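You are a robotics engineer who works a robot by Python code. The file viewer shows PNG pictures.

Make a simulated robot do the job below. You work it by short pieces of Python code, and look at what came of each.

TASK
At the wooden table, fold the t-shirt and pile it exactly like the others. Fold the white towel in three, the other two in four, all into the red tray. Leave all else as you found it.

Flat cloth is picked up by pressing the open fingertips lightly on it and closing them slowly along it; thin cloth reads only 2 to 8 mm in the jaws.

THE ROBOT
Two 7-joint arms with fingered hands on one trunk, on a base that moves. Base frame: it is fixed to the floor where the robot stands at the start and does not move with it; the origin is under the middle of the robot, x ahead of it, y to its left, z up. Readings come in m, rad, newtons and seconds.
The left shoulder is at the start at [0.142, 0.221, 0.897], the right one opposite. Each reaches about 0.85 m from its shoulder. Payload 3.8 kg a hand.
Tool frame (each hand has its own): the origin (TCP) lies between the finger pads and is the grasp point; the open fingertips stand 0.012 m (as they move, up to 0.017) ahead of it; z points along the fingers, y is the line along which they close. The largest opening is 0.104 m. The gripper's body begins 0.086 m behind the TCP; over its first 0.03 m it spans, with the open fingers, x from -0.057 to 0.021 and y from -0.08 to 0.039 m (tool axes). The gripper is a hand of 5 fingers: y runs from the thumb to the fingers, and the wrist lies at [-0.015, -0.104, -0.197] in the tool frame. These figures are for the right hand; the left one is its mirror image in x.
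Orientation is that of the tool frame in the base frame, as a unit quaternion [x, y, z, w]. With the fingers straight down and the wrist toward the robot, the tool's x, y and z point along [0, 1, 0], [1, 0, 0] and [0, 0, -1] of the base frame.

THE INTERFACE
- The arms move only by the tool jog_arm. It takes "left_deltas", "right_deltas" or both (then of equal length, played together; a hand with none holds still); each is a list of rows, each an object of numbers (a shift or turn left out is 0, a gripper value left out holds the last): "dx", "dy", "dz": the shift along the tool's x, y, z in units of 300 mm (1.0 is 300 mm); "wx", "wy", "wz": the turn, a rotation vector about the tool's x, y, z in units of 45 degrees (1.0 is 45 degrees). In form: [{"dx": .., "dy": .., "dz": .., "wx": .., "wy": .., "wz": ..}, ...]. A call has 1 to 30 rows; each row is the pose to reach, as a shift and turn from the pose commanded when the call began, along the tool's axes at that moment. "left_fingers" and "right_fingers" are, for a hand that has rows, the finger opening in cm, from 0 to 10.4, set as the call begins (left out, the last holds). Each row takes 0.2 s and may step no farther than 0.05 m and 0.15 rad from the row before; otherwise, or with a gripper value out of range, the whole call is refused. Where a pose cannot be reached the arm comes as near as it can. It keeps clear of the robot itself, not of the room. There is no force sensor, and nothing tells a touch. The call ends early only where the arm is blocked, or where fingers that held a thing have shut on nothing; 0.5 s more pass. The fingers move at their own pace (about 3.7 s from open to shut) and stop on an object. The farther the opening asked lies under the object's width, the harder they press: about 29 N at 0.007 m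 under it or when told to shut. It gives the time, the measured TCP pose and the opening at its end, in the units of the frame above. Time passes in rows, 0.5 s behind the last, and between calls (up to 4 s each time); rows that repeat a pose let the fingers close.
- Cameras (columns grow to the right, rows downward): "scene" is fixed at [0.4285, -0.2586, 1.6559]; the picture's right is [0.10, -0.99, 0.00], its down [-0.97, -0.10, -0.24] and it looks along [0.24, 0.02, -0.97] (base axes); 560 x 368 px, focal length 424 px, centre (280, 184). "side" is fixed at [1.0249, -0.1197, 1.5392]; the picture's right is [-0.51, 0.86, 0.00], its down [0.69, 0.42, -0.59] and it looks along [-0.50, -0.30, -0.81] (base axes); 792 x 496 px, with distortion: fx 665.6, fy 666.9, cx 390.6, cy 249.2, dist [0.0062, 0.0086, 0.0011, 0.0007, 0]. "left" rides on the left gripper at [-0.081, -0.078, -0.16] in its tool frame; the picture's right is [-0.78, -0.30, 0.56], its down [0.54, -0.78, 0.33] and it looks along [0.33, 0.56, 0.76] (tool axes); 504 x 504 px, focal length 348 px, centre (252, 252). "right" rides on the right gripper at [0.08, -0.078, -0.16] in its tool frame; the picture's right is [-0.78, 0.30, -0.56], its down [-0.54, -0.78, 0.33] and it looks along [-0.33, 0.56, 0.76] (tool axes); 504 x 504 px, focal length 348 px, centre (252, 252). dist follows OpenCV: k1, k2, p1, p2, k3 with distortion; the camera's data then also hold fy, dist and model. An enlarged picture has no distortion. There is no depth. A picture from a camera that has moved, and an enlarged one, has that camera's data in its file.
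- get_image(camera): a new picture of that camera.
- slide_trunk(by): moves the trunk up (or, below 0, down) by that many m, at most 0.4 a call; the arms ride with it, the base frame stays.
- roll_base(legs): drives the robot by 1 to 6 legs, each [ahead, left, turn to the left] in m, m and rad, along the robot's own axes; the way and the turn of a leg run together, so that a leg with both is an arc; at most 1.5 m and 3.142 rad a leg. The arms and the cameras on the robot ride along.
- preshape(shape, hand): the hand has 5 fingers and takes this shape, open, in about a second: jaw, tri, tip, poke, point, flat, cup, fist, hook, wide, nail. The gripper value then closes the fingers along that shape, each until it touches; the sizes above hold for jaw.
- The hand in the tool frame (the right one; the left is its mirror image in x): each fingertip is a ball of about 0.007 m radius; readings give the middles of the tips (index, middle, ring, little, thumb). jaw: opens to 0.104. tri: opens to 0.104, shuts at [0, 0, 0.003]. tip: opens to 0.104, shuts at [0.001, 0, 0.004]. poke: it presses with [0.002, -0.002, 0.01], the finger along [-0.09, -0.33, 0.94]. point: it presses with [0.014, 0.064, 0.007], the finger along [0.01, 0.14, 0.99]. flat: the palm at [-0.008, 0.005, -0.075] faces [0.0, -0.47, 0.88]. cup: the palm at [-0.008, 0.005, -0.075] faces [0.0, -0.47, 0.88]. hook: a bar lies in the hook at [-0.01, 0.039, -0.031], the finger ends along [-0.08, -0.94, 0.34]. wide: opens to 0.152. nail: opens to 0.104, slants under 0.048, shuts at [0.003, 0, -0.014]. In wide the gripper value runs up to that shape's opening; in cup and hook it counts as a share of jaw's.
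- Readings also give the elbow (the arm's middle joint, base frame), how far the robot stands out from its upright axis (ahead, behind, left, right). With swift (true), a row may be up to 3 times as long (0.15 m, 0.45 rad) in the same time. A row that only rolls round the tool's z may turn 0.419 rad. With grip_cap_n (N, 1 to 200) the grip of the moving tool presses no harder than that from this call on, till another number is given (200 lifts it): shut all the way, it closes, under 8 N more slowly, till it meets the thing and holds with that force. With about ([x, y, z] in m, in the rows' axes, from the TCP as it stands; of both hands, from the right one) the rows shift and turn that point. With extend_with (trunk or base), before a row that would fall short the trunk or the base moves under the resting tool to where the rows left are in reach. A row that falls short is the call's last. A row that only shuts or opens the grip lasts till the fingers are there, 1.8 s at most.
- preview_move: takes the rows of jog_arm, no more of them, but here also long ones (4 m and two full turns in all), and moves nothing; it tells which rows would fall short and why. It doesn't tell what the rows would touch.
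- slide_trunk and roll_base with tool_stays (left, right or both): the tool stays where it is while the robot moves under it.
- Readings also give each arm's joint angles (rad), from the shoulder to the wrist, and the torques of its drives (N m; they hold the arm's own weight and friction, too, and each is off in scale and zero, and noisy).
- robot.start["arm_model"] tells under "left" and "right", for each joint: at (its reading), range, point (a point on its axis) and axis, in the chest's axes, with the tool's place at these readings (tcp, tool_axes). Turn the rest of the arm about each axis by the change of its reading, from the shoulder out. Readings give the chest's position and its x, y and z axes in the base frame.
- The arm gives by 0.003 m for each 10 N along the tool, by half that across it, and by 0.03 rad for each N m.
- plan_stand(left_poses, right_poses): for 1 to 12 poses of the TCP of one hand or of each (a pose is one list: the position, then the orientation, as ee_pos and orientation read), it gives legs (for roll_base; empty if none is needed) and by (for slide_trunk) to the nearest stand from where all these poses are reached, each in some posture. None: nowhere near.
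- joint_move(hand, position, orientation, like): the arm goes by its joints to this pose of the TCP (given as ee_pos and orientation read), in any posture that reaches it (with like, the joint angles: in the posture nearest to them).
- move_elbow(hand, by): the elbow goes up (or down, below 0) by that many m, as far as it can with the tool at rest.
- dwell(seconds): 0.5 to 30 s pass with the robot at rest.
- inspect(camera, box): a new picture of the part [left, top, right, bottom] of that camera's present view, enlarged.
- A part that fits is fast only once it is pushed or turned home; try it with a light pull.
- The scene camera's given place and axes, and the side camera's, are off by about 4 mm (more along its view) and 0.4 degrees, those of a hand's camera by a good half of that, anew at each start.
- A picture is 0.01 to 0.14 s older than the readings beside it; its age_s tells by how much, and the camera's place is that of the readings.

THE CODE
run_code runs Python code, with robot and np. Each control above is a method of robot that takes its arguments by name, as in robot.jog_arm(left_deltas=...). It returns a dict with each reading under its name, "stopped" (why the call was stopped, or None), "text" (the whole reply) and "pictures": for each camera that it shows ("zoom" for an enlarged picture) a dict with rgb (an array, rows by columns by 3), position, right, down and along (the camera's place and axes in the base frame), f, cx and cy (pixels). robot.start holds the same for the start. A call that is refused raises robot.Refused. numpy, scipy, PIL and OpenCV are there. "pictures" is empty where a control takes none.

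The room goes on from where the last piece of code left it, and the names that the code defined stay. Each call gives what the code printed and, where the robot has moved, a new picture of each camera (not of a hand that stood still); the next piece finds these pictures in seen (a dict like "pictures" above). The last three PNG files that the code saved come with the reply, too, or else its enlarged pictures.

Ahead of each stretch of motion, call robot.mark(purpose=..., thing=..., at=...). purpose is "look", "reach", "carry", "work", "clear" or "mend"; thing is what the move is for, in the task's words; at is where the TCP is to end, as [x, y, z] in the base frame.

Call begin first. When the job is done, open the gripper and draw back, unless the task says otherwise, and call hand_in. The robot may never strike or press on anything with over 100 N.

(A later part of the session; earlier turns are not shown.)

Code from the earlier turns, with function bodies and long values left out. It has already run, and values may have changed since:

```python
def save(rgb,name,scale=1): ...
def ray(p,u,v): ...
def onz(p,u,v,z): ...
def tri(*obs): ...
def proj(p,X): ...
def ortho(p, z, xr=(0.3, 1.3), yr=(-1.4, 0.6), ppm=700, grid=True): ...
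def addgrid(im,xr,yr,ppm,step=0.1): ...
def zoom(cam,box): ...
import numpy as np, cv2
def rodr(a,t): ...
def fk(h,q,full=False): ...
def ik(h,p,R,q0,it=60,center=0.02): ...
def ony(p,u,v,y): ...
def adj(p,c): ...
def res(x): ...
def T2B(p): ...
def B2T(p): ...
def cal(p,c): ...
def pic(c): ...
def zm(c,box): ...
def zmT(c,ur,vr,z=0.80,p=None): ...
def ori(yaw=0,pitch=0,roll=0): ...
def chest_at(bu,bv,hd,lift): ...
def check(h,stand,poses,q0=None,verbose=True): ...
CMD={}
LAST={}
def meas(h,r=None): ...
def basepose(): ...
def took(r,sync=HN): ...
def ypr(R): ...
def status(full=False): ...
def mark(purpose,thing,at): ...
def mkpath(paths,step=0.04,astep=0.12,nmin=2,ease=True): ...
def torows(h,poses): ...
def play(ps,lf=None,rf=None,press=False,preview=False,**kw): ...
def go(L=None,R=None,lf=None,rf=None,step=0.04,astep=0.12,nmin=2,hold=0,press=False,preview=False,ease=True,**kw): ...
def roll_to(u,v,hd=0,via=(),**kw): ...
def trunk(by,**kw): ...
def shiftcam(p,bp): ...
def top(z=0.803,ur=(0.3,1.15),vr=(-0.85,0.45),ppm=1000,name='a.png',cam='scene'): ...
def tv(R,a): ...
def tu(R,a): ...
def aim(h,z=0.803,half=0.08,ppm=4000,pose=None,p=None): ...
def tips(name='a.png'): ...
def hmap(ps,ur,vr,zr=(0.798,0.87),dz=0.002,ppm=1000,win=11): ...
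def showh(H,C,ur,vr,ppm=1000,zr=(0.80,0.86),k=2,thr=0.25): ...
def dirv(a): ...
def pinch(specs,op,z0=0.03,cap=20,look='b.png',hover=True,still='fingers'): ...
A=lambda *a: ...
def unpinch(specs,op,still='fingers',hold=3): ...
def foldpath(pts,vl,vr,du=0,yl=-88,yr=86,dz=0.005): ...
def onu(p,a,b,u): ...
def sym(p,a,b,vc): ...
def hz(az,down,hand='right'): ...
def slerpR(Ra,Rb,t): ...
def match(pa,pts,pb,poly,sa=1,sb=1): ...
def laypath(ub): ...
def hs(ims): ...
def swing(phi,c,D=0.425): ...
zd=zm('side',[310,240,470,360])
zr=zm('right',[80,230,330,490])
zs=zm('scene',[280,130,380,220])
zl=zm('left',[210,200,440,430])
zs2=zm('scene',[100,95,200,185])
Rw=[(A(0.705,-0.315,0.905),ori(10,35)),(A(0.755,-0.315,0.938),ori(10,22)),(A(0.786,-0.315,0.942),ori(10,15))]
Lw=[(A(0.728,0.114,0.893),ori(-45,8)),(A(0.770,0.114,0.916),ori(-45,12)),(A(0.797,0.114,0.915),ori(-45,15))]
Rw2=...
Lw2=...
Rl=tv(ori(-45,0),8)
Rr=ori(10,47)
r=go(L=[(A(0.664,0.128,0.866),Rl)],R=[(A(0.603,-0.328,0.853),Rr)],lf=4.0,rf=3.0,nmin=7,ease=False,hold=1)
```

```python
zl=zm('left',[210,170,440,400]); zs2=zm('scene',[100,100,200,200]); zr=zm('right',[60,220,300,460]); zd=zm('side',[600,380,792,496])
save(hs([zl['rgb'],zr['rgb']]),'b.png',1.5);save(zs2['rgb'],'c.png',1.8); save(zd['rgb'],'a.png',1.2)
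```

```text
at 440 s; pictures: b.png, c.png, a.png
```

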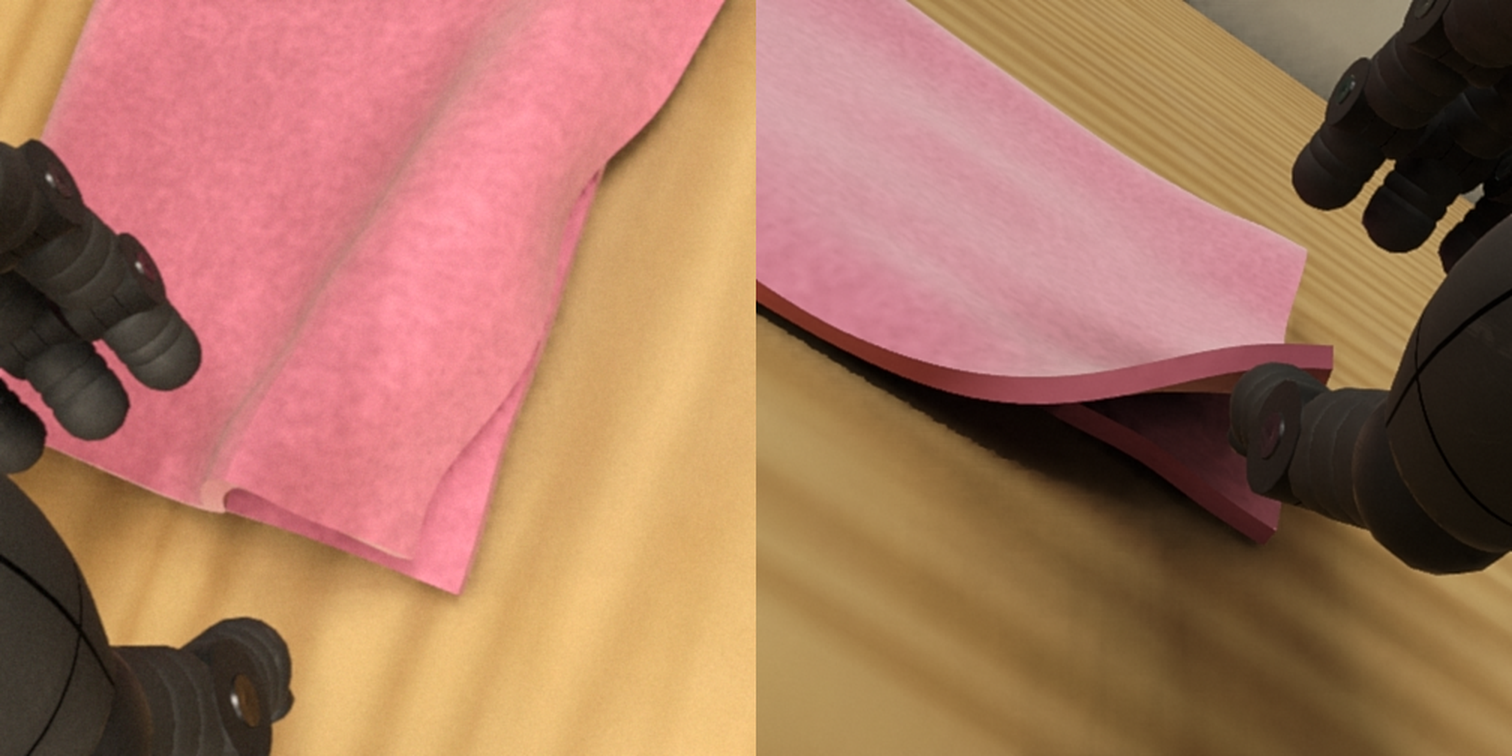

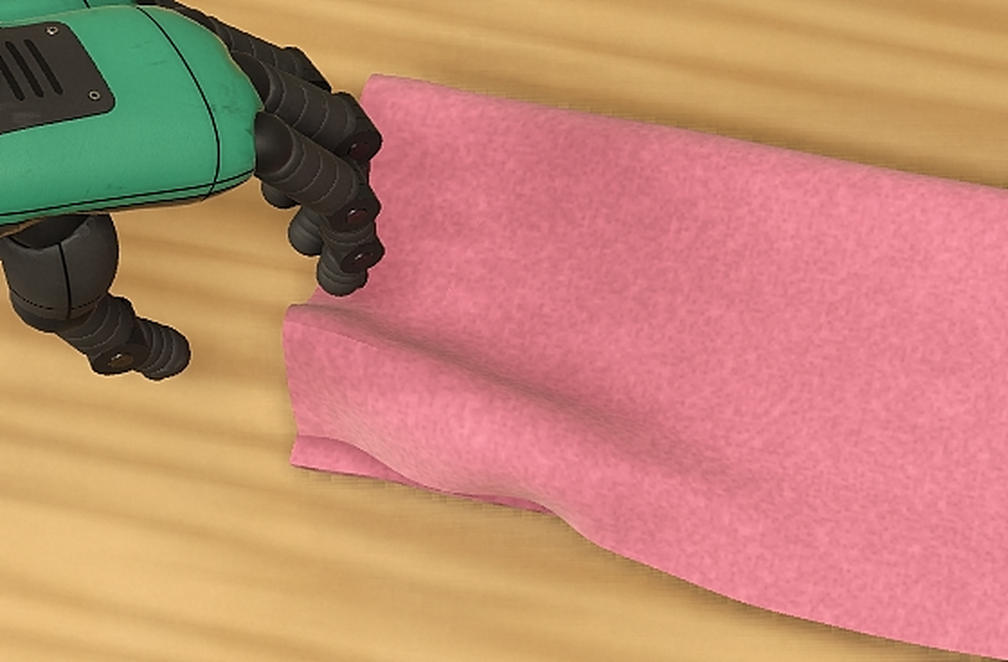

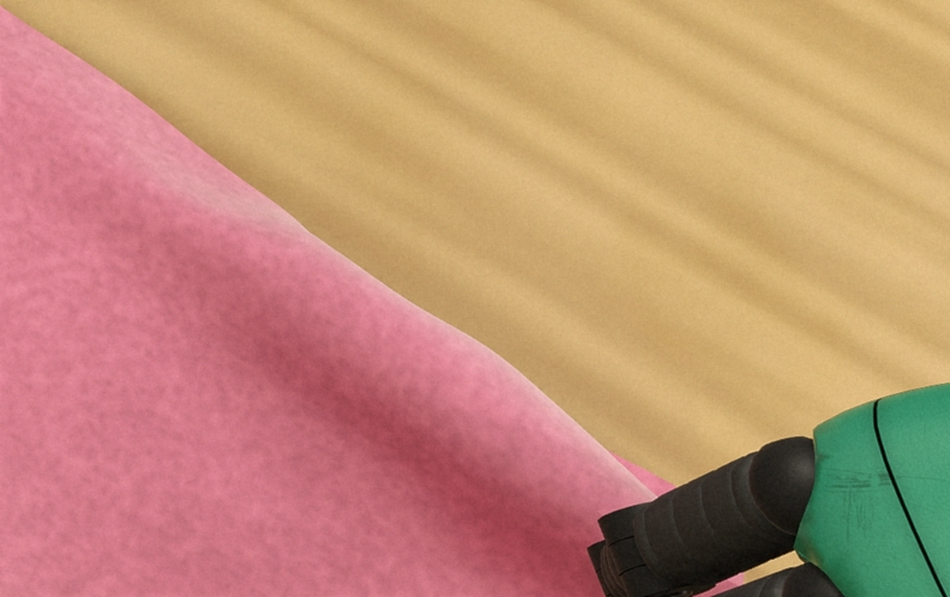

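```python
print('apex',tri((zl,213/1.5,490/1.5),(zs2,290/1.8,312/1.8)))
print('flap corner',tri((zl,410/1.5,557/1.5),(zs2,298/1.8,435/1.8)))
print('low corner',tri((zl,460/1.5,595/1.5),(zs2,292/1.8,463/1.8)))
print('edge dent',tri((zl,603/1.5,168/1.5),(zs2,555/1.8,512/1.8)))
zd2=zm('side',[340,220,480,330]);save(zd2['rgb'],'a.png',1.2)
zs3=zm('scene',[290,170,390,250]);save(zs3['rgb'],'b.png',1.5)
print('R corner on z',[ (z,np.round(onz(zr,(1331-756)/1.5,357/1.5,z),4)) for z in (0.83,0.84,0.85)])
print('R low corner',onz(zr,(1272-756)/1.5,535/1.5,0.803))
print(LAST['right_fingertips'],LAST['left_fingertips'])
```

```text
apex (array([0.662 , 0.1254, 0.8538]), [0.0016, 0.0016])
flap corner (array([0.6325, 0.1252, 0.8259]), [0.003, 0.003])
low corner (array([0.625 , 0.1288, 0.8157]), [0.0024, 0.0024])
edge dent (array([0.6223, 0.0436, 0.8168]), [0.0024, 0.0024])
R corner on z [(0.83, array([ 0.637 , -0.3442,  0.83  ])), (0.84, array([ 0.6066, -0.3352,  0.84  ])), (0.85, array([ 0.5762, -0.3262,  0.85  ]))]
R low corner [ 0.61197857 -0.34870958  0.803     ]
[[0.0061, 0.0216, 0.003], [-0.0115, 0.022, 0.004], [-0.0281, 0.0213, 0.0003], [-0.042, 0.025, -0.012], [-0.0007, -0.0229, 0.0024]] [[-0.0059, 0.0262, 0.0036], [0.0108, 0.027, 0.0035], [0.0276, 0.0281, 0.0007], [0.0416, 0.03, -0.0123], [-0.0006, -0.0277, 0.0028]]
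at 440 s; pictures: a.png, b.png
```

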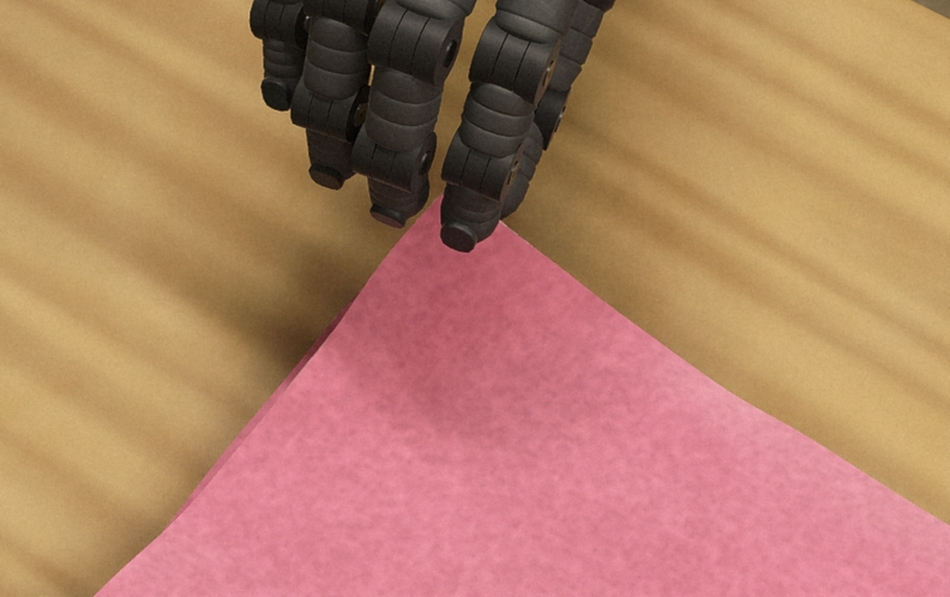

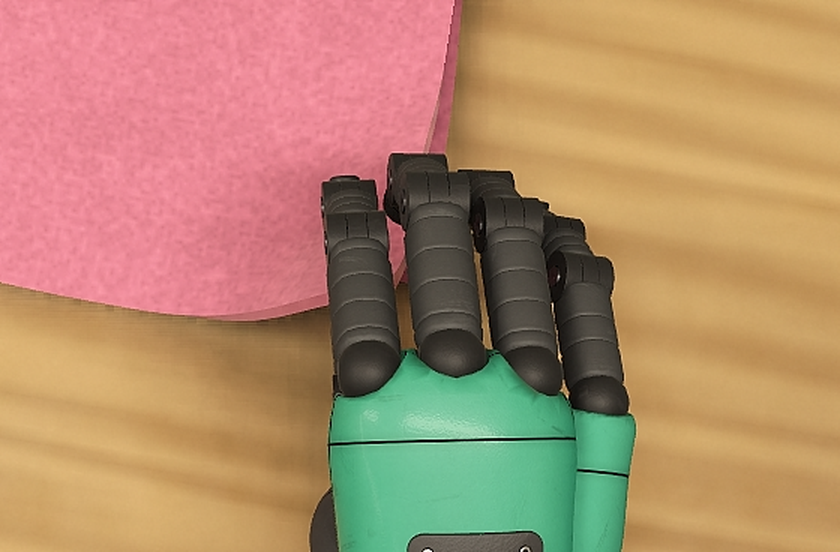

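```python
def tcp_for_thumb(P,R,op): 
    return P-R@np.array([-0.0006,-(op/200+0.0075),0.0026])
for yaw,pit in ((-90,45),(-80,45),(-70,45)):
    Rt=ori(yaw,pit); T1=tcp_for_thumb(A(0.653,0.110,0.826),Rt,4.0)
    for lift in (0.428,0.34,0.26):
        print(yaw,pit,'lift',lift)
        check('left',(0.211,-0.103,0,lift),[(T1+A(0,0.04,0.005),Rt),(T1,Rt),(A(0.80,0.112,0.94),ori(yaw+25,35)),(A(0.675,0.112,0.858),Rt)],q0=LAST['left_joint angles'])
for lift in (0.34,0.26):
    check('right',(0.211,-0.103,0,lift),[(A(0.603,-0.328,0.8525),ori(10,47)),(A(0.786,-0.315,0.942),ori(10,15)),(A(0.66,-0.3165,0.855),ori(10,45))],q0=LAST['right_joint angles'])
```

```text
-90 45 lift 0.428
left [0.65 0.13 0.85] err 0.049 0.10 q [ 0.82  0.34 -0.67  0.04  2.12 -1.77 -2.41] margin 0.01 j4 elbow [0.44 0.2  1.18]
left [0.65 0.09 0.85] err 0.023 0.06 q [ 0.71  0.33 -0.48  0.16  1.98 -1.68 -2.32] margin 0.12 j4 elbow [0.43 0.2  1.16]
left [0.8  0.11 0.94] err 0.001 0.00 q [ 0.9   0.32 -0.24  0.2   1.77 -1.31 -1.96] margin 0.17 j4 elbow [0.46 0.2  1.21]
left [0.68 0.11 0.86] err 0.047 0.10 q [ 0.85  0.31 -0.52  0.04  1.97 -1.73 -2.38] margin 0.01 j4 elbow [0.45 0.19 1.19]
-90 45 lift 0.34
left [0.65 0.13 0.85] err 0.000 0.00 q [ 0.63  0.55 -0.55  0.56  2.18 -1.72 -2.05] margin 0.29 j6 elbow [0.39 0.26 1.08]
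left [0.65 0.09 0.85] err 0.000 0.00 q [ 0.54  0.51 -0.45  0.71  2.1  -1.63 -1.98] margin 0.37 j6 elbow [0.38 0.25 1.06]
left [0.8  0.11 0.94] err 0.000 0.00 q [ 0.67  0.48 -0.27  0.89  1.8  -1.25 -1.51] margin 0.76 j6 elbow [0.41 0.25 1.08]
left [0.68 0.11 0.86] err 0.000 0.00 q [ 0.72  0.47 -0.55  0.44  2.13 -1.72 -2.06] margin 0.29 j6 elbow [0.42 0.24 1.09]
-90 45 lift 0.26
left [0.65 0.13 0.85] err 0.000 0.00 q [ 0.43  0.72 -0.28  1.16  2.19 -1.62 -1.72] margin 0.39 j6 elbow [0.35 0.3  0.98]
left [0.65 0.09 0.85] err 0.000 0.00 q [ 0.39  0.64 -0.25  1.25  2.11 -1.56 -1.67] margin 0.45 j6 elbow [0.34 0.29 0.97]
left [0.8  0.11 0.94] err 0.000 0.00 q [ 0.66  0.6  -0.22  1.25  1.79 -1.24 -1.23] margin 0.77 j6 elbow [0.4  0.28 1.  ]
left [0.68 0.11 0.86] err 0.000 0.00 q [ 0.5   0.66 -0.31  1.12  2.15 -1.6  -1.69] margin 0.40 j6 elbow [0.37 0.29 0.98]
-80 45 lift 0.428
left [0.66 0.13 0.85] err 0.014 0.03 q [ 0.67  0.39 -0.35  0.15  1.98 -1.65 -2.31] margin 0.12 j4 elbow [0.41 0.22 1.16]
left [0.66 0.09 0.85] err 0.008 0.02 q [ 0.64  0.32 -0.22  0.19  1.85 -1.61 -2.29] margin 0.16 j4 elbow [0.41 0.2  1.15]
left [0.8  0.11 0.94] err 0.060 0.14 q [ 1.04  0.28 -0.05  0.04  1.66 -1.22 -2.1 ] margin 0.01 j4 elbow [0.48 0.2  1.24]
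left [0.68 0.11 0.86] err 0.015 0.04 q [ 0.66  0.34 -0.11  0.21  1.75 -1.62 -2.25] margin 0.18 j4 elbow [0.42 0.21 1.16]
-80 45 lift 0.34
left [0.66 0.13 0.85] err 0.000 0.00 q [ 0.38  0.56 -0.24  0.87  2.07 -1.55 -1.9 ] margin 0.45 j6 elbow [0.34 0.27 1.05]
left [0.66 0.09 0.85] err 0.000 0.00 q [ 0.32  0.48 -0.17  0.97  1.98 -1.5  -1.85] margin 0.51 j6 elbow [0.33 0.25 1.03]
left [0.8  0.11 0.94] err 0.000 0.00 q [ 0.49  0.47 -0.14  1.15  1.67 -1.08 -1.34] margin 0.87 j2 elbow [0.37 0.25 1.05]
left [0.68 0.11 0.86] err 0.000 0.00 q [ 0.42  0.49 -0.2   0.84  1.99 -1.55 -1.87] margin 0.46 j6 elbow [0.36 0.25 1.05]
-80 45 lift 0.26
left [0.66 0.13 0.85] err 0.000 0.00 q [ 0.24  0.66 -0.06  1.33  2.09 -1.49 -1.62] margin 0.52 j6 elbow [0.31 0.29 0.96]
left [0.66 0.09 0.85] err 0.000 0.00 q [ 0.22  0.56 -0.04  1.41  1.99 -1.45 -1.57] margin 0.56 j6 elbow [0.31 0.27 0.94]
left [0.8  0.11 0.94] err 0.000 0.00 q [ 0.52  0.59 -0.12  1.45  1.64 -1.08 -1.06] margin 0.92 j6 elbow [0.38 0.28 0.98]
left [0.68 0.11 0.86] err 0.000 0.00 q [ 0.31  0.59 -0.06  1.31  2.02 -1.49 -1.58] margin 0.52 j6 elbow [0.33 0.28 0.95]
-70 45 lift 0.428
left [0.66 0.13 0.85] err 0.000 0.00 q [ 0.52  0.4  -0.16  0.33  1.97 -1.54 -2.23] margin 0.30 j4 elbow [0.38 0.23 1.14]
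left [0.66 0.09 0.85] err 0.000 0.00 q [ 0.39  0.32 -0.02  0.57  1.84 -1.46 -2.13] margin 0.53 j4 elbow [0.35 0.21 1.11]
left [0.8  0.11 0.94] err 0.000 0.00 q [ 0.38  0.32 -0.03  1.04  1.59 -0.92 -1.49] margin 0.73 j2 elbow [0.35 0.21 1.11]
left [0.68 0.11 0.86] err 0.000 0.00 q [ 0.51  0.34 -0.    0.4   1.8  -1.51 -2.17] margin 0.36 j4 elbow [0.38 0.21 1.13]
-70 45 lift 0.34
left [0.66 0.13 0.85] err 0.000 0.00 q [ 0.19  0.52 -0.05  1.08  2.01 -1.39 -1.81] margin 0.61 j6 elbow [0.3  0.26 1.03]
left [0.66 0.09 0.85] err 0.000 0.00 q [ 0.15  0.41  0.01  1.16  1.88 -1.37 -1.76] margin 0.64 j6 elbow [0.29 0.23 1.01]
left [0.8  0.11 0.94] err 0.000 0.00 q [ 0.35  0.45 -0.09  1.34  1.52 -0.9  -1.16] margin 0.85 j2 elbow [0.34 0.24 1.03]
left [0.68 0.11 0.86] err 0.000 0.00 q [ 0.22  0.42  0.02  1.09  1.88 -1.41 -1.76] margin 0.60 j6 elbow [0.31 0.24 1.02]
-70 45 lift 0.26
left [0.66 0.13 0.85] err 0.000 0.00 q [ 0.09  0.61  0.07  1.48  2.03 -1.33 -1.55] margin 0.67 j6 elbow [0.28 0.29 0.95]
left [0.66 0.09 0.85] err 0.000 0.00 q [ 0.08  0.48  0.09  1.55  1.9  -1.32 -1.5 ] margin 0.69 j6 elbow [0.27 0.26 0.93]
left [0.8  0.11 0.94] err 0.000 0.00 q [ 0.4   0.59 -0.08  1.61  1.47 -0.92 -0.86] margin 0.90 j4 elbow [0.35 0.28 0.96]
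left [0.68 0.11 0.86] err 0.000 0.00 q [ 0.15  0.5   0.1   1.49  1.91 -1.36 -1.49] margin 0.65 j6 elbow [0.29 0.26 0.93]
right [ 0.6  -0.33  0.85] err 0.000 0.00 q [-0.61  0.18  0.06  1.93 -0.68  0.21  0.84] margin 0.54 j1 elbow [ 0.08 -0.38  1.02]
right [ 0.79 -0.32  0.94] err 0.000 0.00 q [ 0.55  0.81 -0.73  1.72  0.49 -0.84  0.59] margin 0.79 j4 elbow [ 0.35 -0.52  1.1 ]
right [ 0.66 -0.32  0.86] err 0.000 0.00 q [-0.42  0.28 -0.06  1.85 -0.89  0.05  1.12] margin 0.66 j4 elbow [ 0.14 -0.4   1.  ]
right [ 0.6  -0.33  0.85] err 0.000 0.00 q [-0.7   0.36  0.07  2.27 -0.69 -0.01  0.99] margin 0.25 j4 elbow [ 0.07 -0.43  0.97]
right [ 0.79 -0.32  0.94] err 0.000 0.00 q [ 0.66  0.88 -0.61  1.92  0.6  -1.04  0.58] margin 0.59 j4 elbow [ 0.37 -0.54  1.03]
right [ 0.66 -0.32  0.86] err 0.000 0.00 q [-0.44  0.64 -0.13  2.18 -0.79 -0.27  1.28] margin 0.33 j4 elbow [ 0.15 -0.49  0.97]
at 440 s; pictures: none, as the robot has not moved
```

```python
Rr=ori(10,47)
mark('mend','pink towel, right corner',A(0.622,-0.316,0.847))
r=go(R=[(A(0.623,-0.315,0.846),Rr)],step=0.012,nmin=3)
zr=zm('right',[120,220,340,440]);save(zr['rgb'],'a.png',1.3)
zd2=zm('side',[340,220,480,330]);save(zd2['rgb'],'b.png',1.0)
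```

```text
at 441 s; pictures: scene, right, side, a.png, b.png
```

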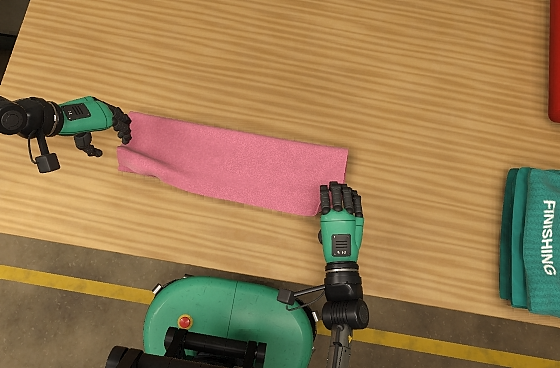

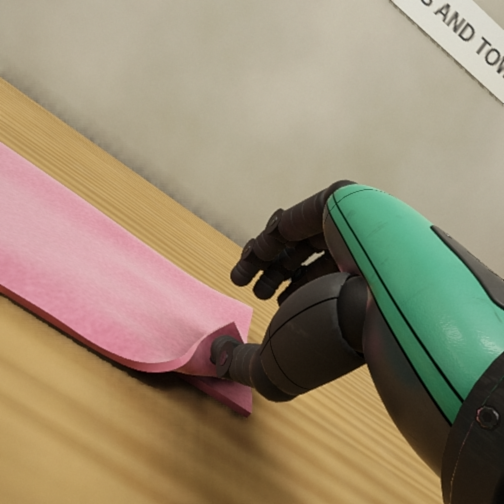

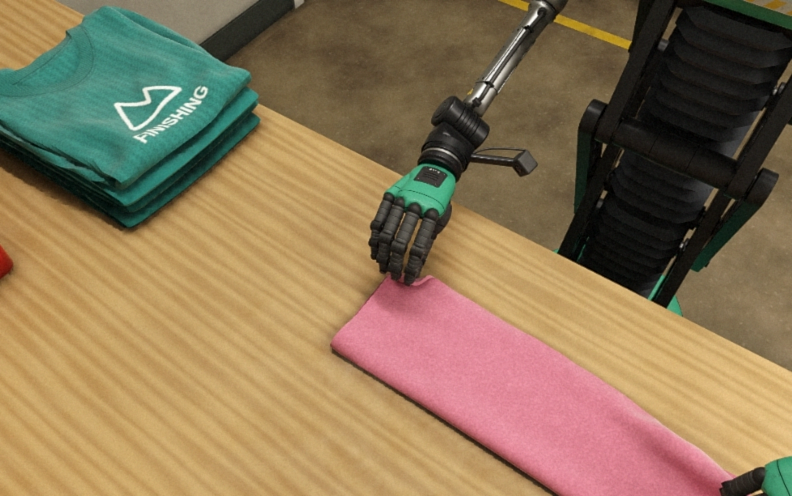

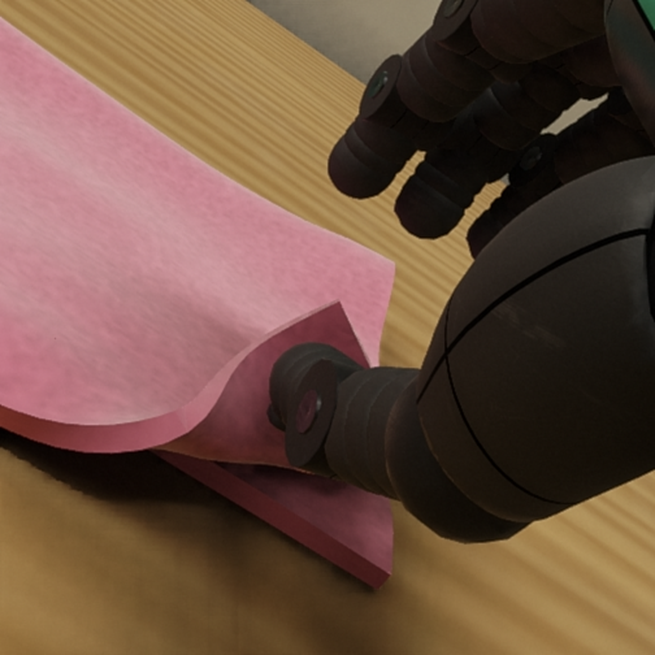

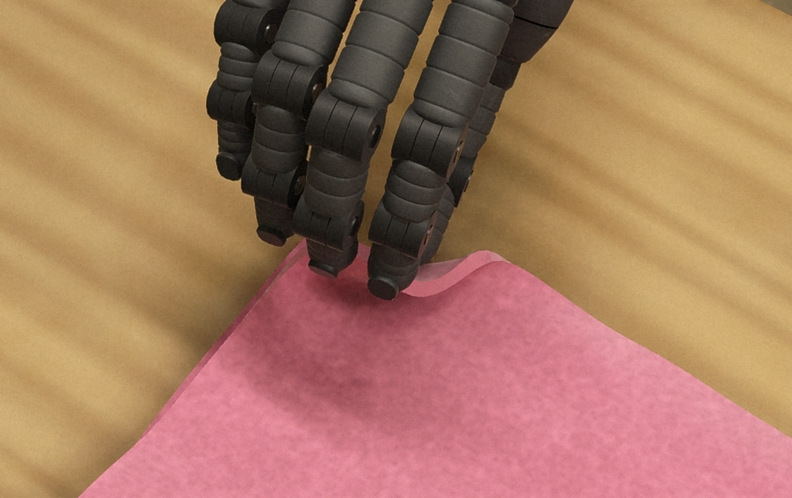

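```python
th=A(0.6105,-0.321,0.8235)
R2=ori(10,24)
T2=th-R2@np.array([-0.0007,-0.0229,0.0024])
r=go(R=[(T2,R2)],astep=0.11)
zr=zm('right',[120,220,340,440]);save(zr['rgb'],'a.png',1.1)
T3=th-R2@np.array([-0.0007,-0.009,0.003])+A(0.002,0,0.001)
r=go(R=[(T3,R2)],rf=0,nmin=6,ease=False,hold=1,grip_cap_n=20)
print(LAST['right_width'],LAST['right_fingertips']);status()
zr=zm('right',[120,220,340,440]);save(zr['rgb'],'b.png',1.1)
zd2=zm('side',[340,220,480,330]);save(zd2['rgb'],'c.png',1.0)
```

```text
0.0 [[0.0066, 0.0022, 0.004], [-0.011, 0.0011, 0.0049], [-0.0278, -0.0005, -0.0011], [-0.0433, 0.0024, -0.0121], [0.0001, -0.0101, 0.0042]]
t 444.6 stopped None base [ 0.211 -0.103  0.057] lift [-0.428, 0.029]
  left [0.6631 0.1283 0.8657] ypr [-45.4  -5.7  -5.9] w 0.0399 q [ 1.03  0.95 -1.68  1.43  1.7  -0.51 -0.48] elb [0.39 0.34 1.26]
  right [ 0.6199 -0.3189  0.8315] ypr [ 9.7 24.1 -0. ] w 0.0 q [-0.31  0.55 -0.35  1.71 -0.49 -0.26  0.98] elb [ 0.17 -0.47  1.11]
at 445 s; pictures: scene, right, side, a.png, b.png, c.png
```

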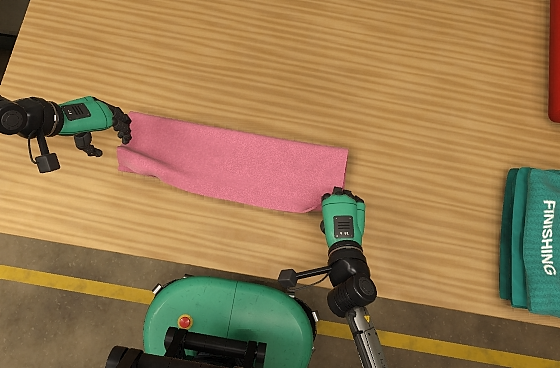

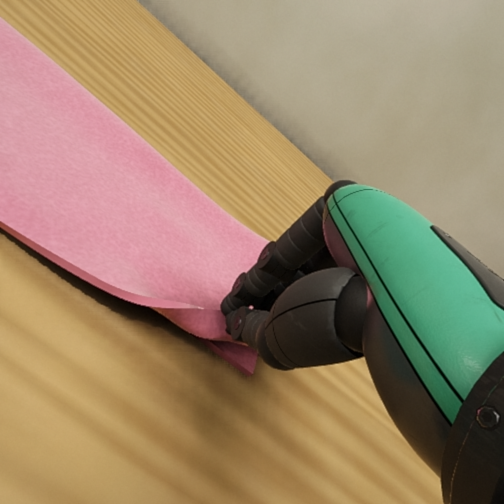

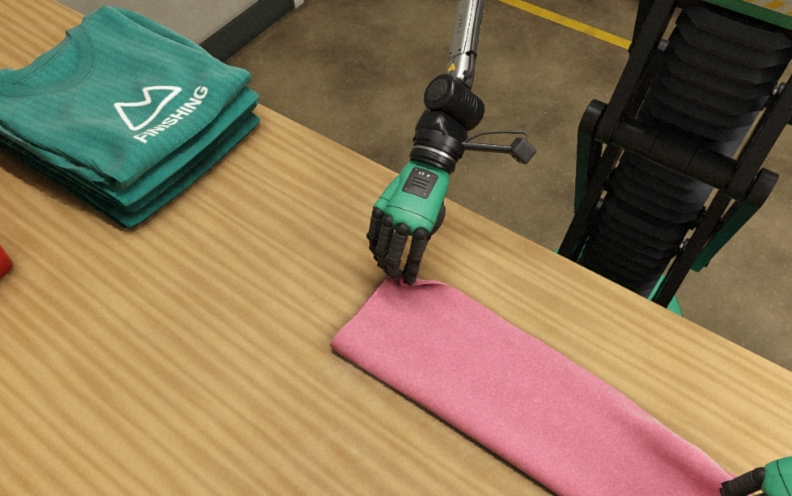

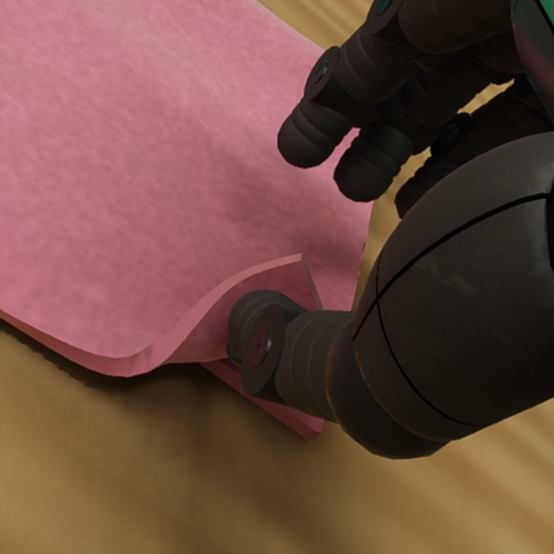

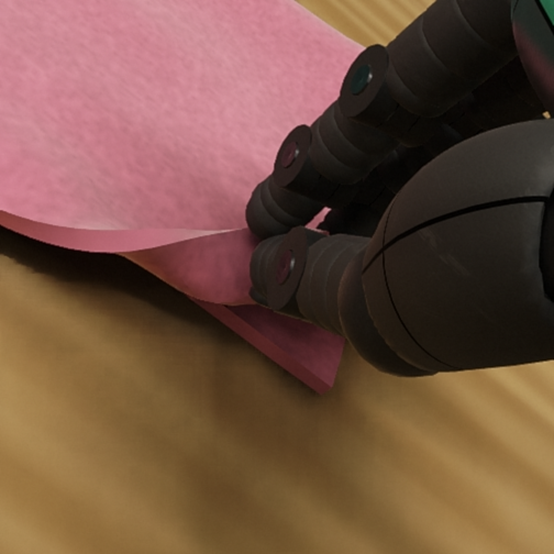

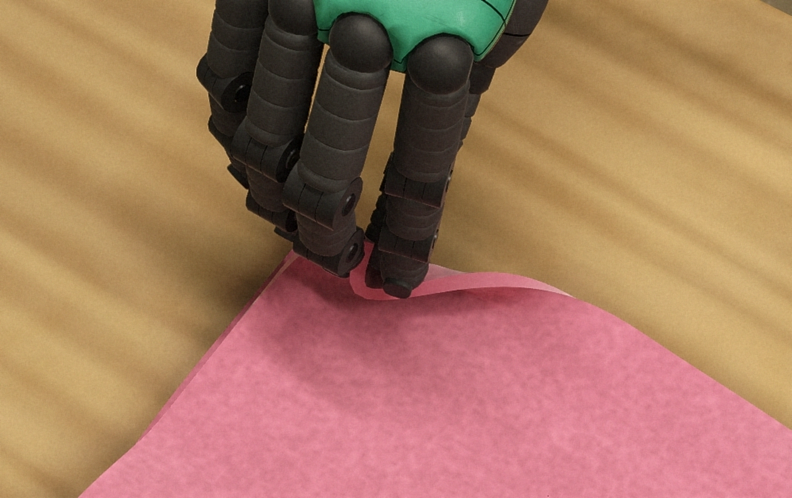

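```python
mark('mend','pink towel, left corner',A(0.653,0.135,0.85))
r=trunk(-0.128,tool_stays='both');status()
Rt=ori(-88,45); T1=tcp_for_thumb(A(0.653,0.110,0.826),Rt,5.5); print(T1)
S1=T1+A(0,0.042,0.004)
Lw=[(A(0.66,0.14,0.875),slerpR(CMD['left'][1],Rt,0.5)),(S1,Rt)]
r=go(L=Lw,preview=True,astep=0.13)
if 'every row' in r['text']:
    r=go(L=Lw,lf=5.5,astep=0.13)
    status()
    zl=zm('left',[190,200,430,440]);save(zl['rgb'],'a.png',1.5)
    zs2=zm('scene',[70,100,190,200]);save(zs2['rgb'],'b.png',1.8)
```

```text
t 447.5 stopped None base [ 0.211 -0.103  0.057] lift [-0.3, 0.157]
  left [0.6633 0.1288 0.8671] ypr [-45.4  -5.7  -5.8] w 0.0399 q [ 1.31  1.2  -1.64  1.81  1.59 -0.72 -0.24] elb [0.37 0.38 1.18]
  right [ 0.6195 -0.3191  0.8324] ypr [10.  24.  -0.1] w 0.0 q [-0.37  0.89 -0.29  2.21 -0.24 -0.58  0.99] elb [ 0.18 -0.55  1.04]
[0.65439919 0.08712464 0.85258721]
preview 10 rows: every row is in reach
left fingertips at the last pose, as now bent (base frame): [[0.654, 0.073, 0.871], [0.671, 0.073, 0.871], [0.688, 0.074, 0.875], [0.702, 0.081, 0.885], [0.661, 0.113, 0.833]]
t 450.0 stopped None base [ 0.211 -0.103  0.057] lift [-0.3, 0.157]
  left [0.6543 0.1291 0.855 ] ypr [-88.3  45.    0.2] w 0.0544 q [ 0.69  0.91 -0.99  1.04  2.68 -1.44 -2.01] elb [0.37 0.33 1.07]
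  right [ 0.6195 -0.319   0.8319] ypr [10. 24. -0.] w 0.0 q [-0.37  0.89 -0.29  2.21 -0.24 -0.58  0.99] elb [ 0.18 -0.55  1.04]
at 450 s; pictures: scene, left, side, a.png, b.png
```

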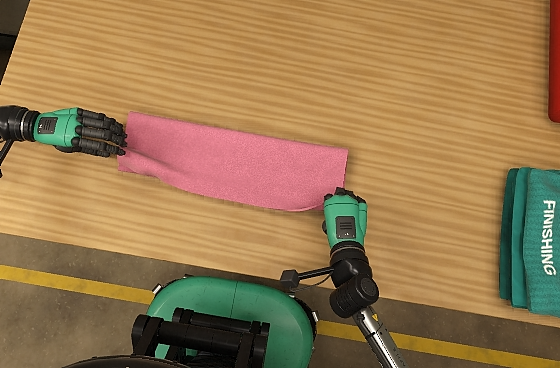

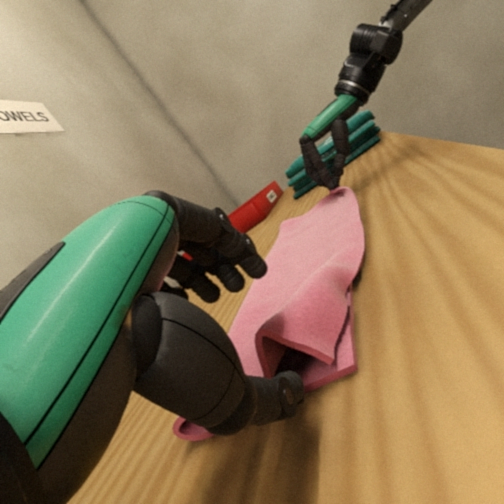

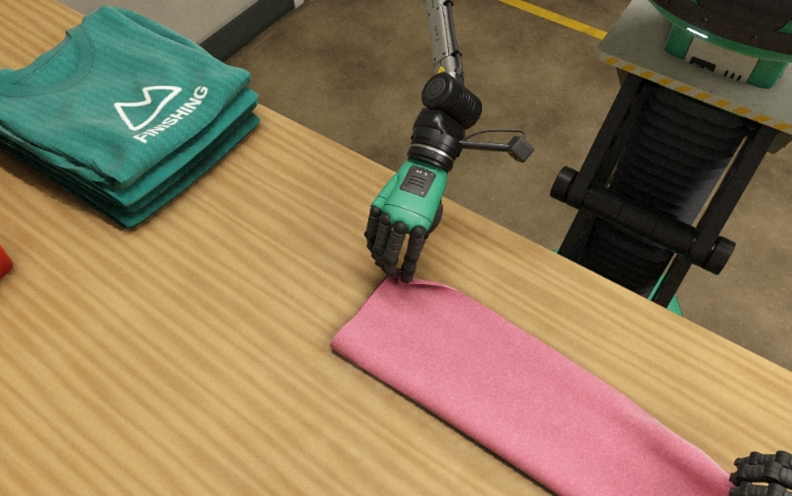

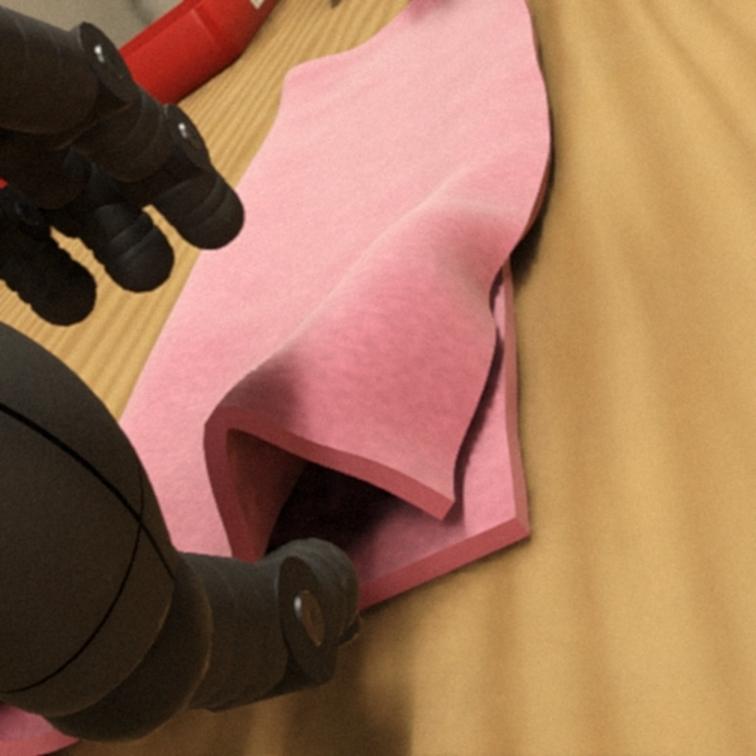

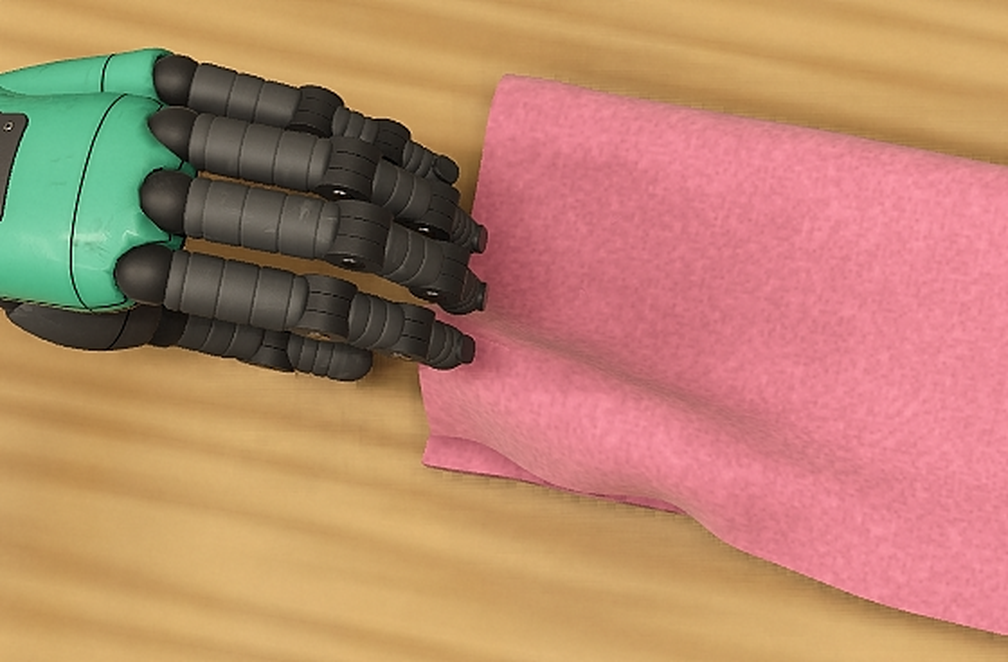

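```python
def onv(p,x,y,v):
    a=onz(p,x,y,0.80);b=onz(p,x,y,0.85);t=(v-a[1])/(b[1]-a[1]);return a+t*(b-a)
print('low corner', tri((zl,528/1.5,527/1.5),(zs2,424/1.8,463/1.8)))
print('flap corner', tri((zl,450/1.5,510/1.5),(zs2,430/1.8,436/1.8)))
for v in (0.129,0.133):
  for n,(x,y) in dict(apex_in=(230,432),flapc=(448,517),lowtop=(520,517),lowtop2=(362,583),wall=(250,555),mid_in=(330,468)).items(): print(v,n,np.round(onv(zl,x/1.5,y/1.5,v),4))
p,R=meas('left')[:2]
print('thumb',p+R@np.array(LAST['left_fingertips'][4]), np.array(proj(zl,p+R@np.array(LAST['left_fingertips'][4])))*1.5)
```

```text
low corner (array([0.6259, 0.132 , 0.8097]), [0.0021, 0.0021])
flap corner (array([0.6345, 0.1298, 0.8169]), [0.0034, 0.0034])
0.129 apex_in [0.6616 0.129  0.8484]
0.129 flapc [0.6394 0.129  0.816 ]
0.129 lowtop [0.6292 0.129  0.8103]
0.129 lowtop2 [0.6602 0.129  0.8117]
0.129 wall [0.6744 0.129  0.8262]
0.129 mid_in [0.651  0.129  0.8339]
0.133 apex_in [0.6594 0.133  0.8501]
0.133 flapc [0.6377 0.133  0.8185]
0.133 lowtop [0.6277 0.133  0.8129]
0.133 lowtop2 [0.658  0.133  0.8143]
0.133 wall [0.6718 0.133  0.8284]
0.133 mid_in [0.649 0.133 0.836]
thumb [0.653841   0.15119851 0.82819072] [322.90375226 588.94039349]
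at 450 s; pictures: none, as the robot has not moved
```

```python
Ta=tcp_for_thumb(A(0.6585,0.134,0.8255),Rt,5.45);Tb=tcp_for_thumb(A(0.655,0.108,0.8245),Rt,5.45)
r=go(L=[(Ta,Rt),(Tb,Rt)],step=0.012)
zl=zm('left',[190,220,410,440]);save(zl['rgb'],'a.png',1.2)
Tc=tcp_for_thumb(A(0.652,0.109,0.838),Rt,0.2)
r=go(L=[(Tc,Rt)],lf=0,nmin=10,ease=False,hold=1,grip_cap_n=20)
print(LAST['left_width'],LAST['left_fingertips']);status()
zl=zm('left',[190,220,410,440]);save(zl['rgb'],'b.png',1.2)
```

```text
0.0 [[-0.0075, 0.0045, 0.0052], [0.0119, 0.0021, 0.0046], [0.0278, 0.0, 0.0009], [0.0424, 0.0019, -0.0126], [-0.0012, -0.009, 0.0034]]
t 454.3 stopped None base [ 0.211 -0.103  0.057] lift [-0.3, 0.157]
  left [0.6526 0.1047 0.8452] ypr [-88.2  45.    0.1] w 0.0 q [ 0.55  0.82 -0.75  1.08  2.49 -1.42 -1.94] elb [0.36 0.31 1.05]
  right [ 0.6195 -0.3191  0.8313] ypr [10. 24. -0.] w 0.0 q [-0.37  0.89 -0.29  2.21 -0.24 -0.58  0.99] elb [ 0.18 -0.55  1.04]
at 454 s; pictures: scene, left, side, a.png, b.png
```

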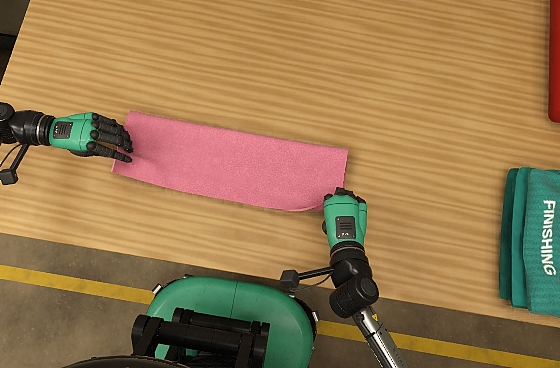

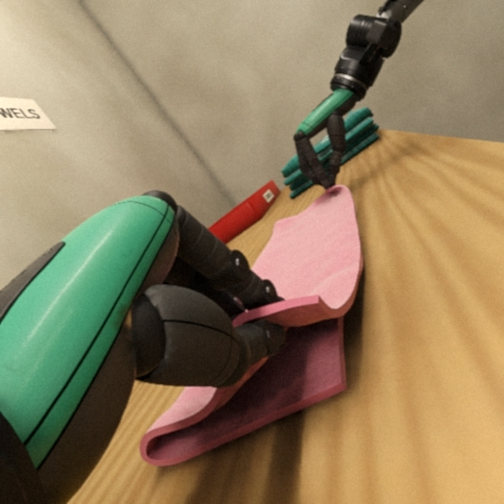

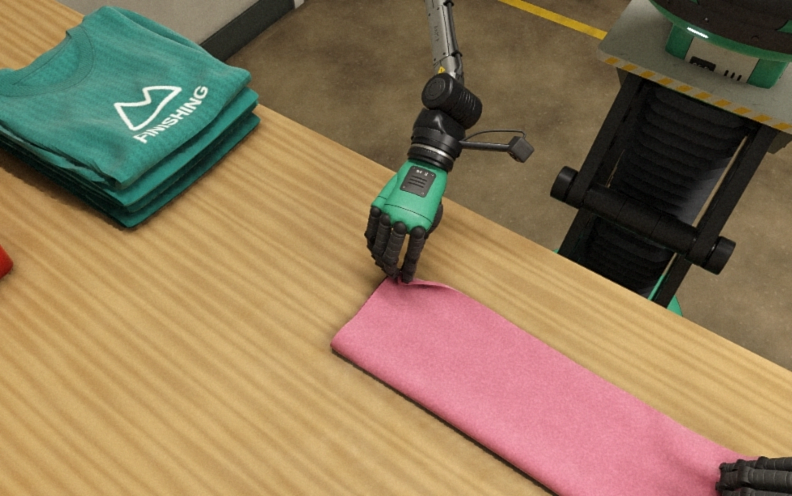

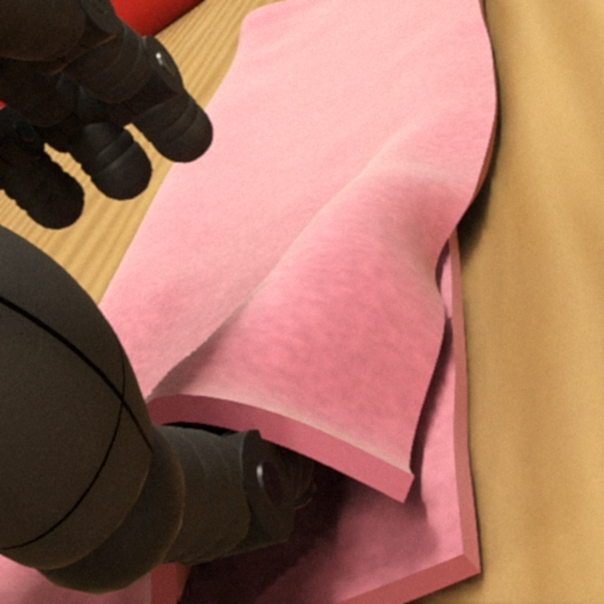

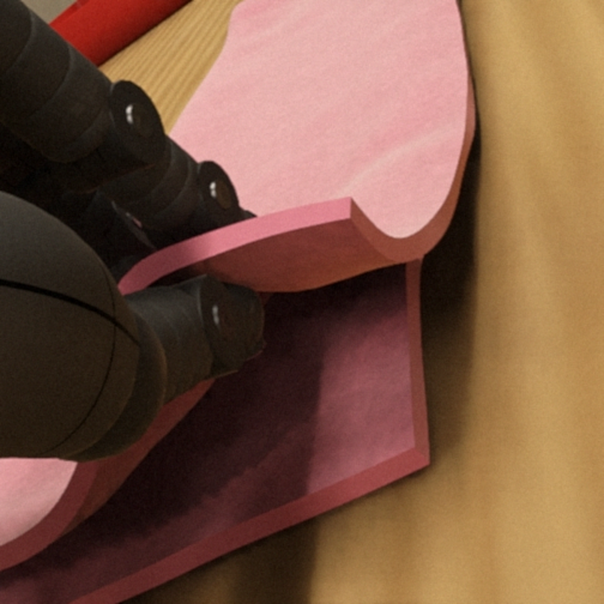

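```python
mark('mend','pink towel, set the fold in the middle',A(0.786,-0.328,0.956))
r=go(L=[(A(0.690,0.1047,0.878),ori(-84,43))],R=[(A(0.668,-0.326,0.882),ori(10,24))],step=0.02)
zr=zm('right',[100,200,360,460]);save(zr['rgb'],'a.png',1.2)
```

```text
at 456 s; pictures: scene, right, left, side, a.png
```

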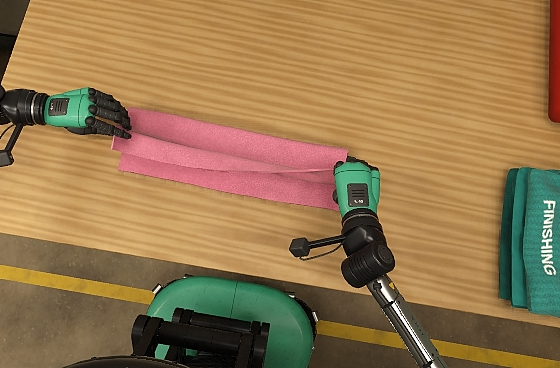

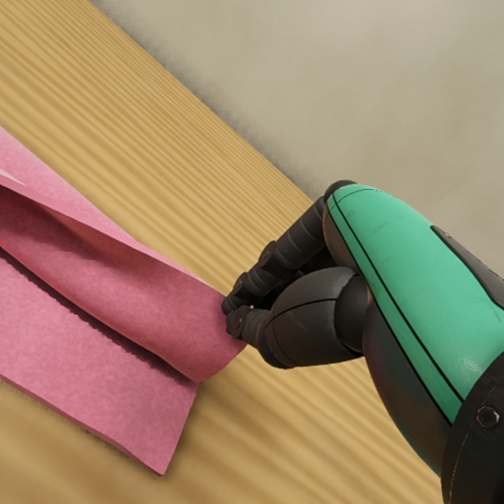

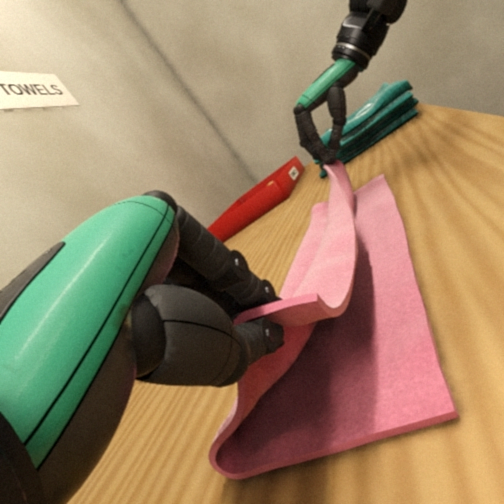

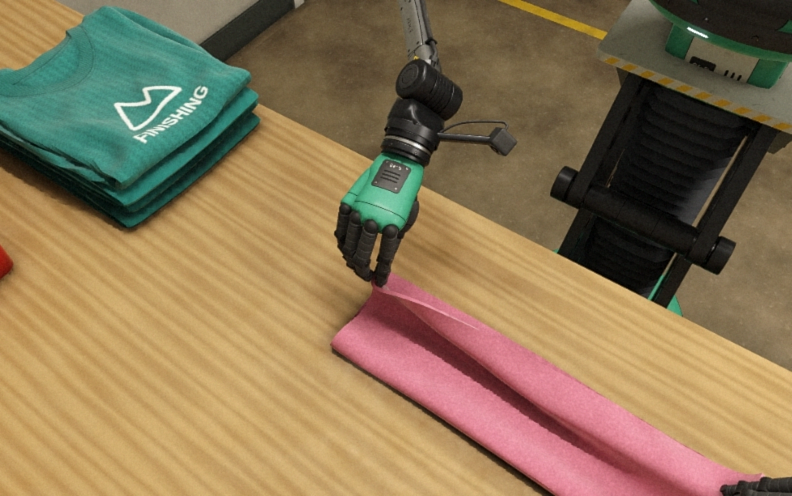

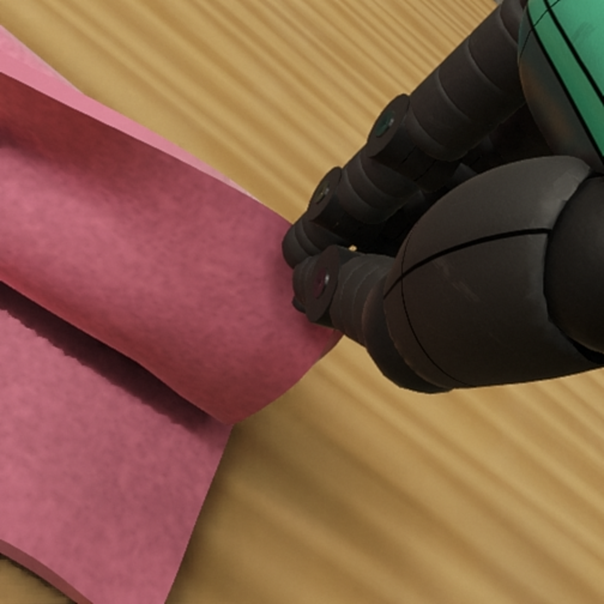

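```python
Rw=[(A(0.735,-0.328,0.936),ori(10,22)),(A(0.786,-0.328,0.955),ori(10,18))]
Lw=[(A(0.742,0.105,0.912),tv(ori(-76,42),8)),(A(0.783,0.105,0.923),tv(ori(-72,40),14))]
Rw2=[(A(0.763,-0.328,0.936),ori(10,23)),(A(0.731,-0.328,0.915),ori(10,30)),(A(0.687,-0.329,0.881),ori(10,42)),(A(0.642,-0.330,0.846),ori(10,52))]
Lw2=[(A(0.763,0.105,0.910),tv(ori(-74,41),11)),(A(0.738,0.105,0.895),tv(ori(-78,42),8)),(A(0.705,0.105,0.873),tv(ori(-83,44),3)),(A(0.672,0.105,0.851),ori(-86,45))]
r=go(L=Lw+Lw2,R=Rw+Rw2,step=0.02,astep=0.08,preview=True)
if 'every row' in r['text']:
    r=go(L=Lw,R=Rw,step=0.02,astep=0.08)
    top(0.81,(0.5,0.9),(-0.45,0.25),1200,'b.png')
    r=go(L=Lw2,R=Rw2,step=0.015,astep=0.07,hold=1)
    status()
    top(0.81,(0.5,0.9),(-0.45,0.25),1600)
```

```text
preview 18 rows: every row is in reach
left fingertips at the last pose, as now bent (base frame): [[0.67, 0.063, 0.85], [0.688, 0.066, 0.848], [0.704, 0.07, 0.851], [0.718, 0.078, 0.861], [0.676, 0.072, 0.844]]
right fingertips at the last pose, as now bent (base frame): [[0.628, -0.358, 0.845], [0.629, -0.375, 0.845], [0.627, -0.391, 0.846], [0.621, -0.406, 0.855], [0.624, -0.365, 0.841]]
t 462.5 stopped None base [ 0.211 -0.103  0.057] lift [-0.3, 0.157]
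  left [0.6723 0.1048 0.851 ] ypr [-85.7  44.8  -0.2] w 0.0 q [ 0.59  0.79 -0.74  1.04  2.48 -1.4  -1.91] elb [0.37 0.31 1.05]
  right [ 0.642  -0.3304  0.8457] ypr [10.3 52.  -0.1] w 0.0 q [-0.5   0.2   0.06  1.97 -0.59  0.22  0.78] elb [ 0.11 -0.39  0.97]
at 463 s; pictures: scene, right, left, side, b.png, a.png
```

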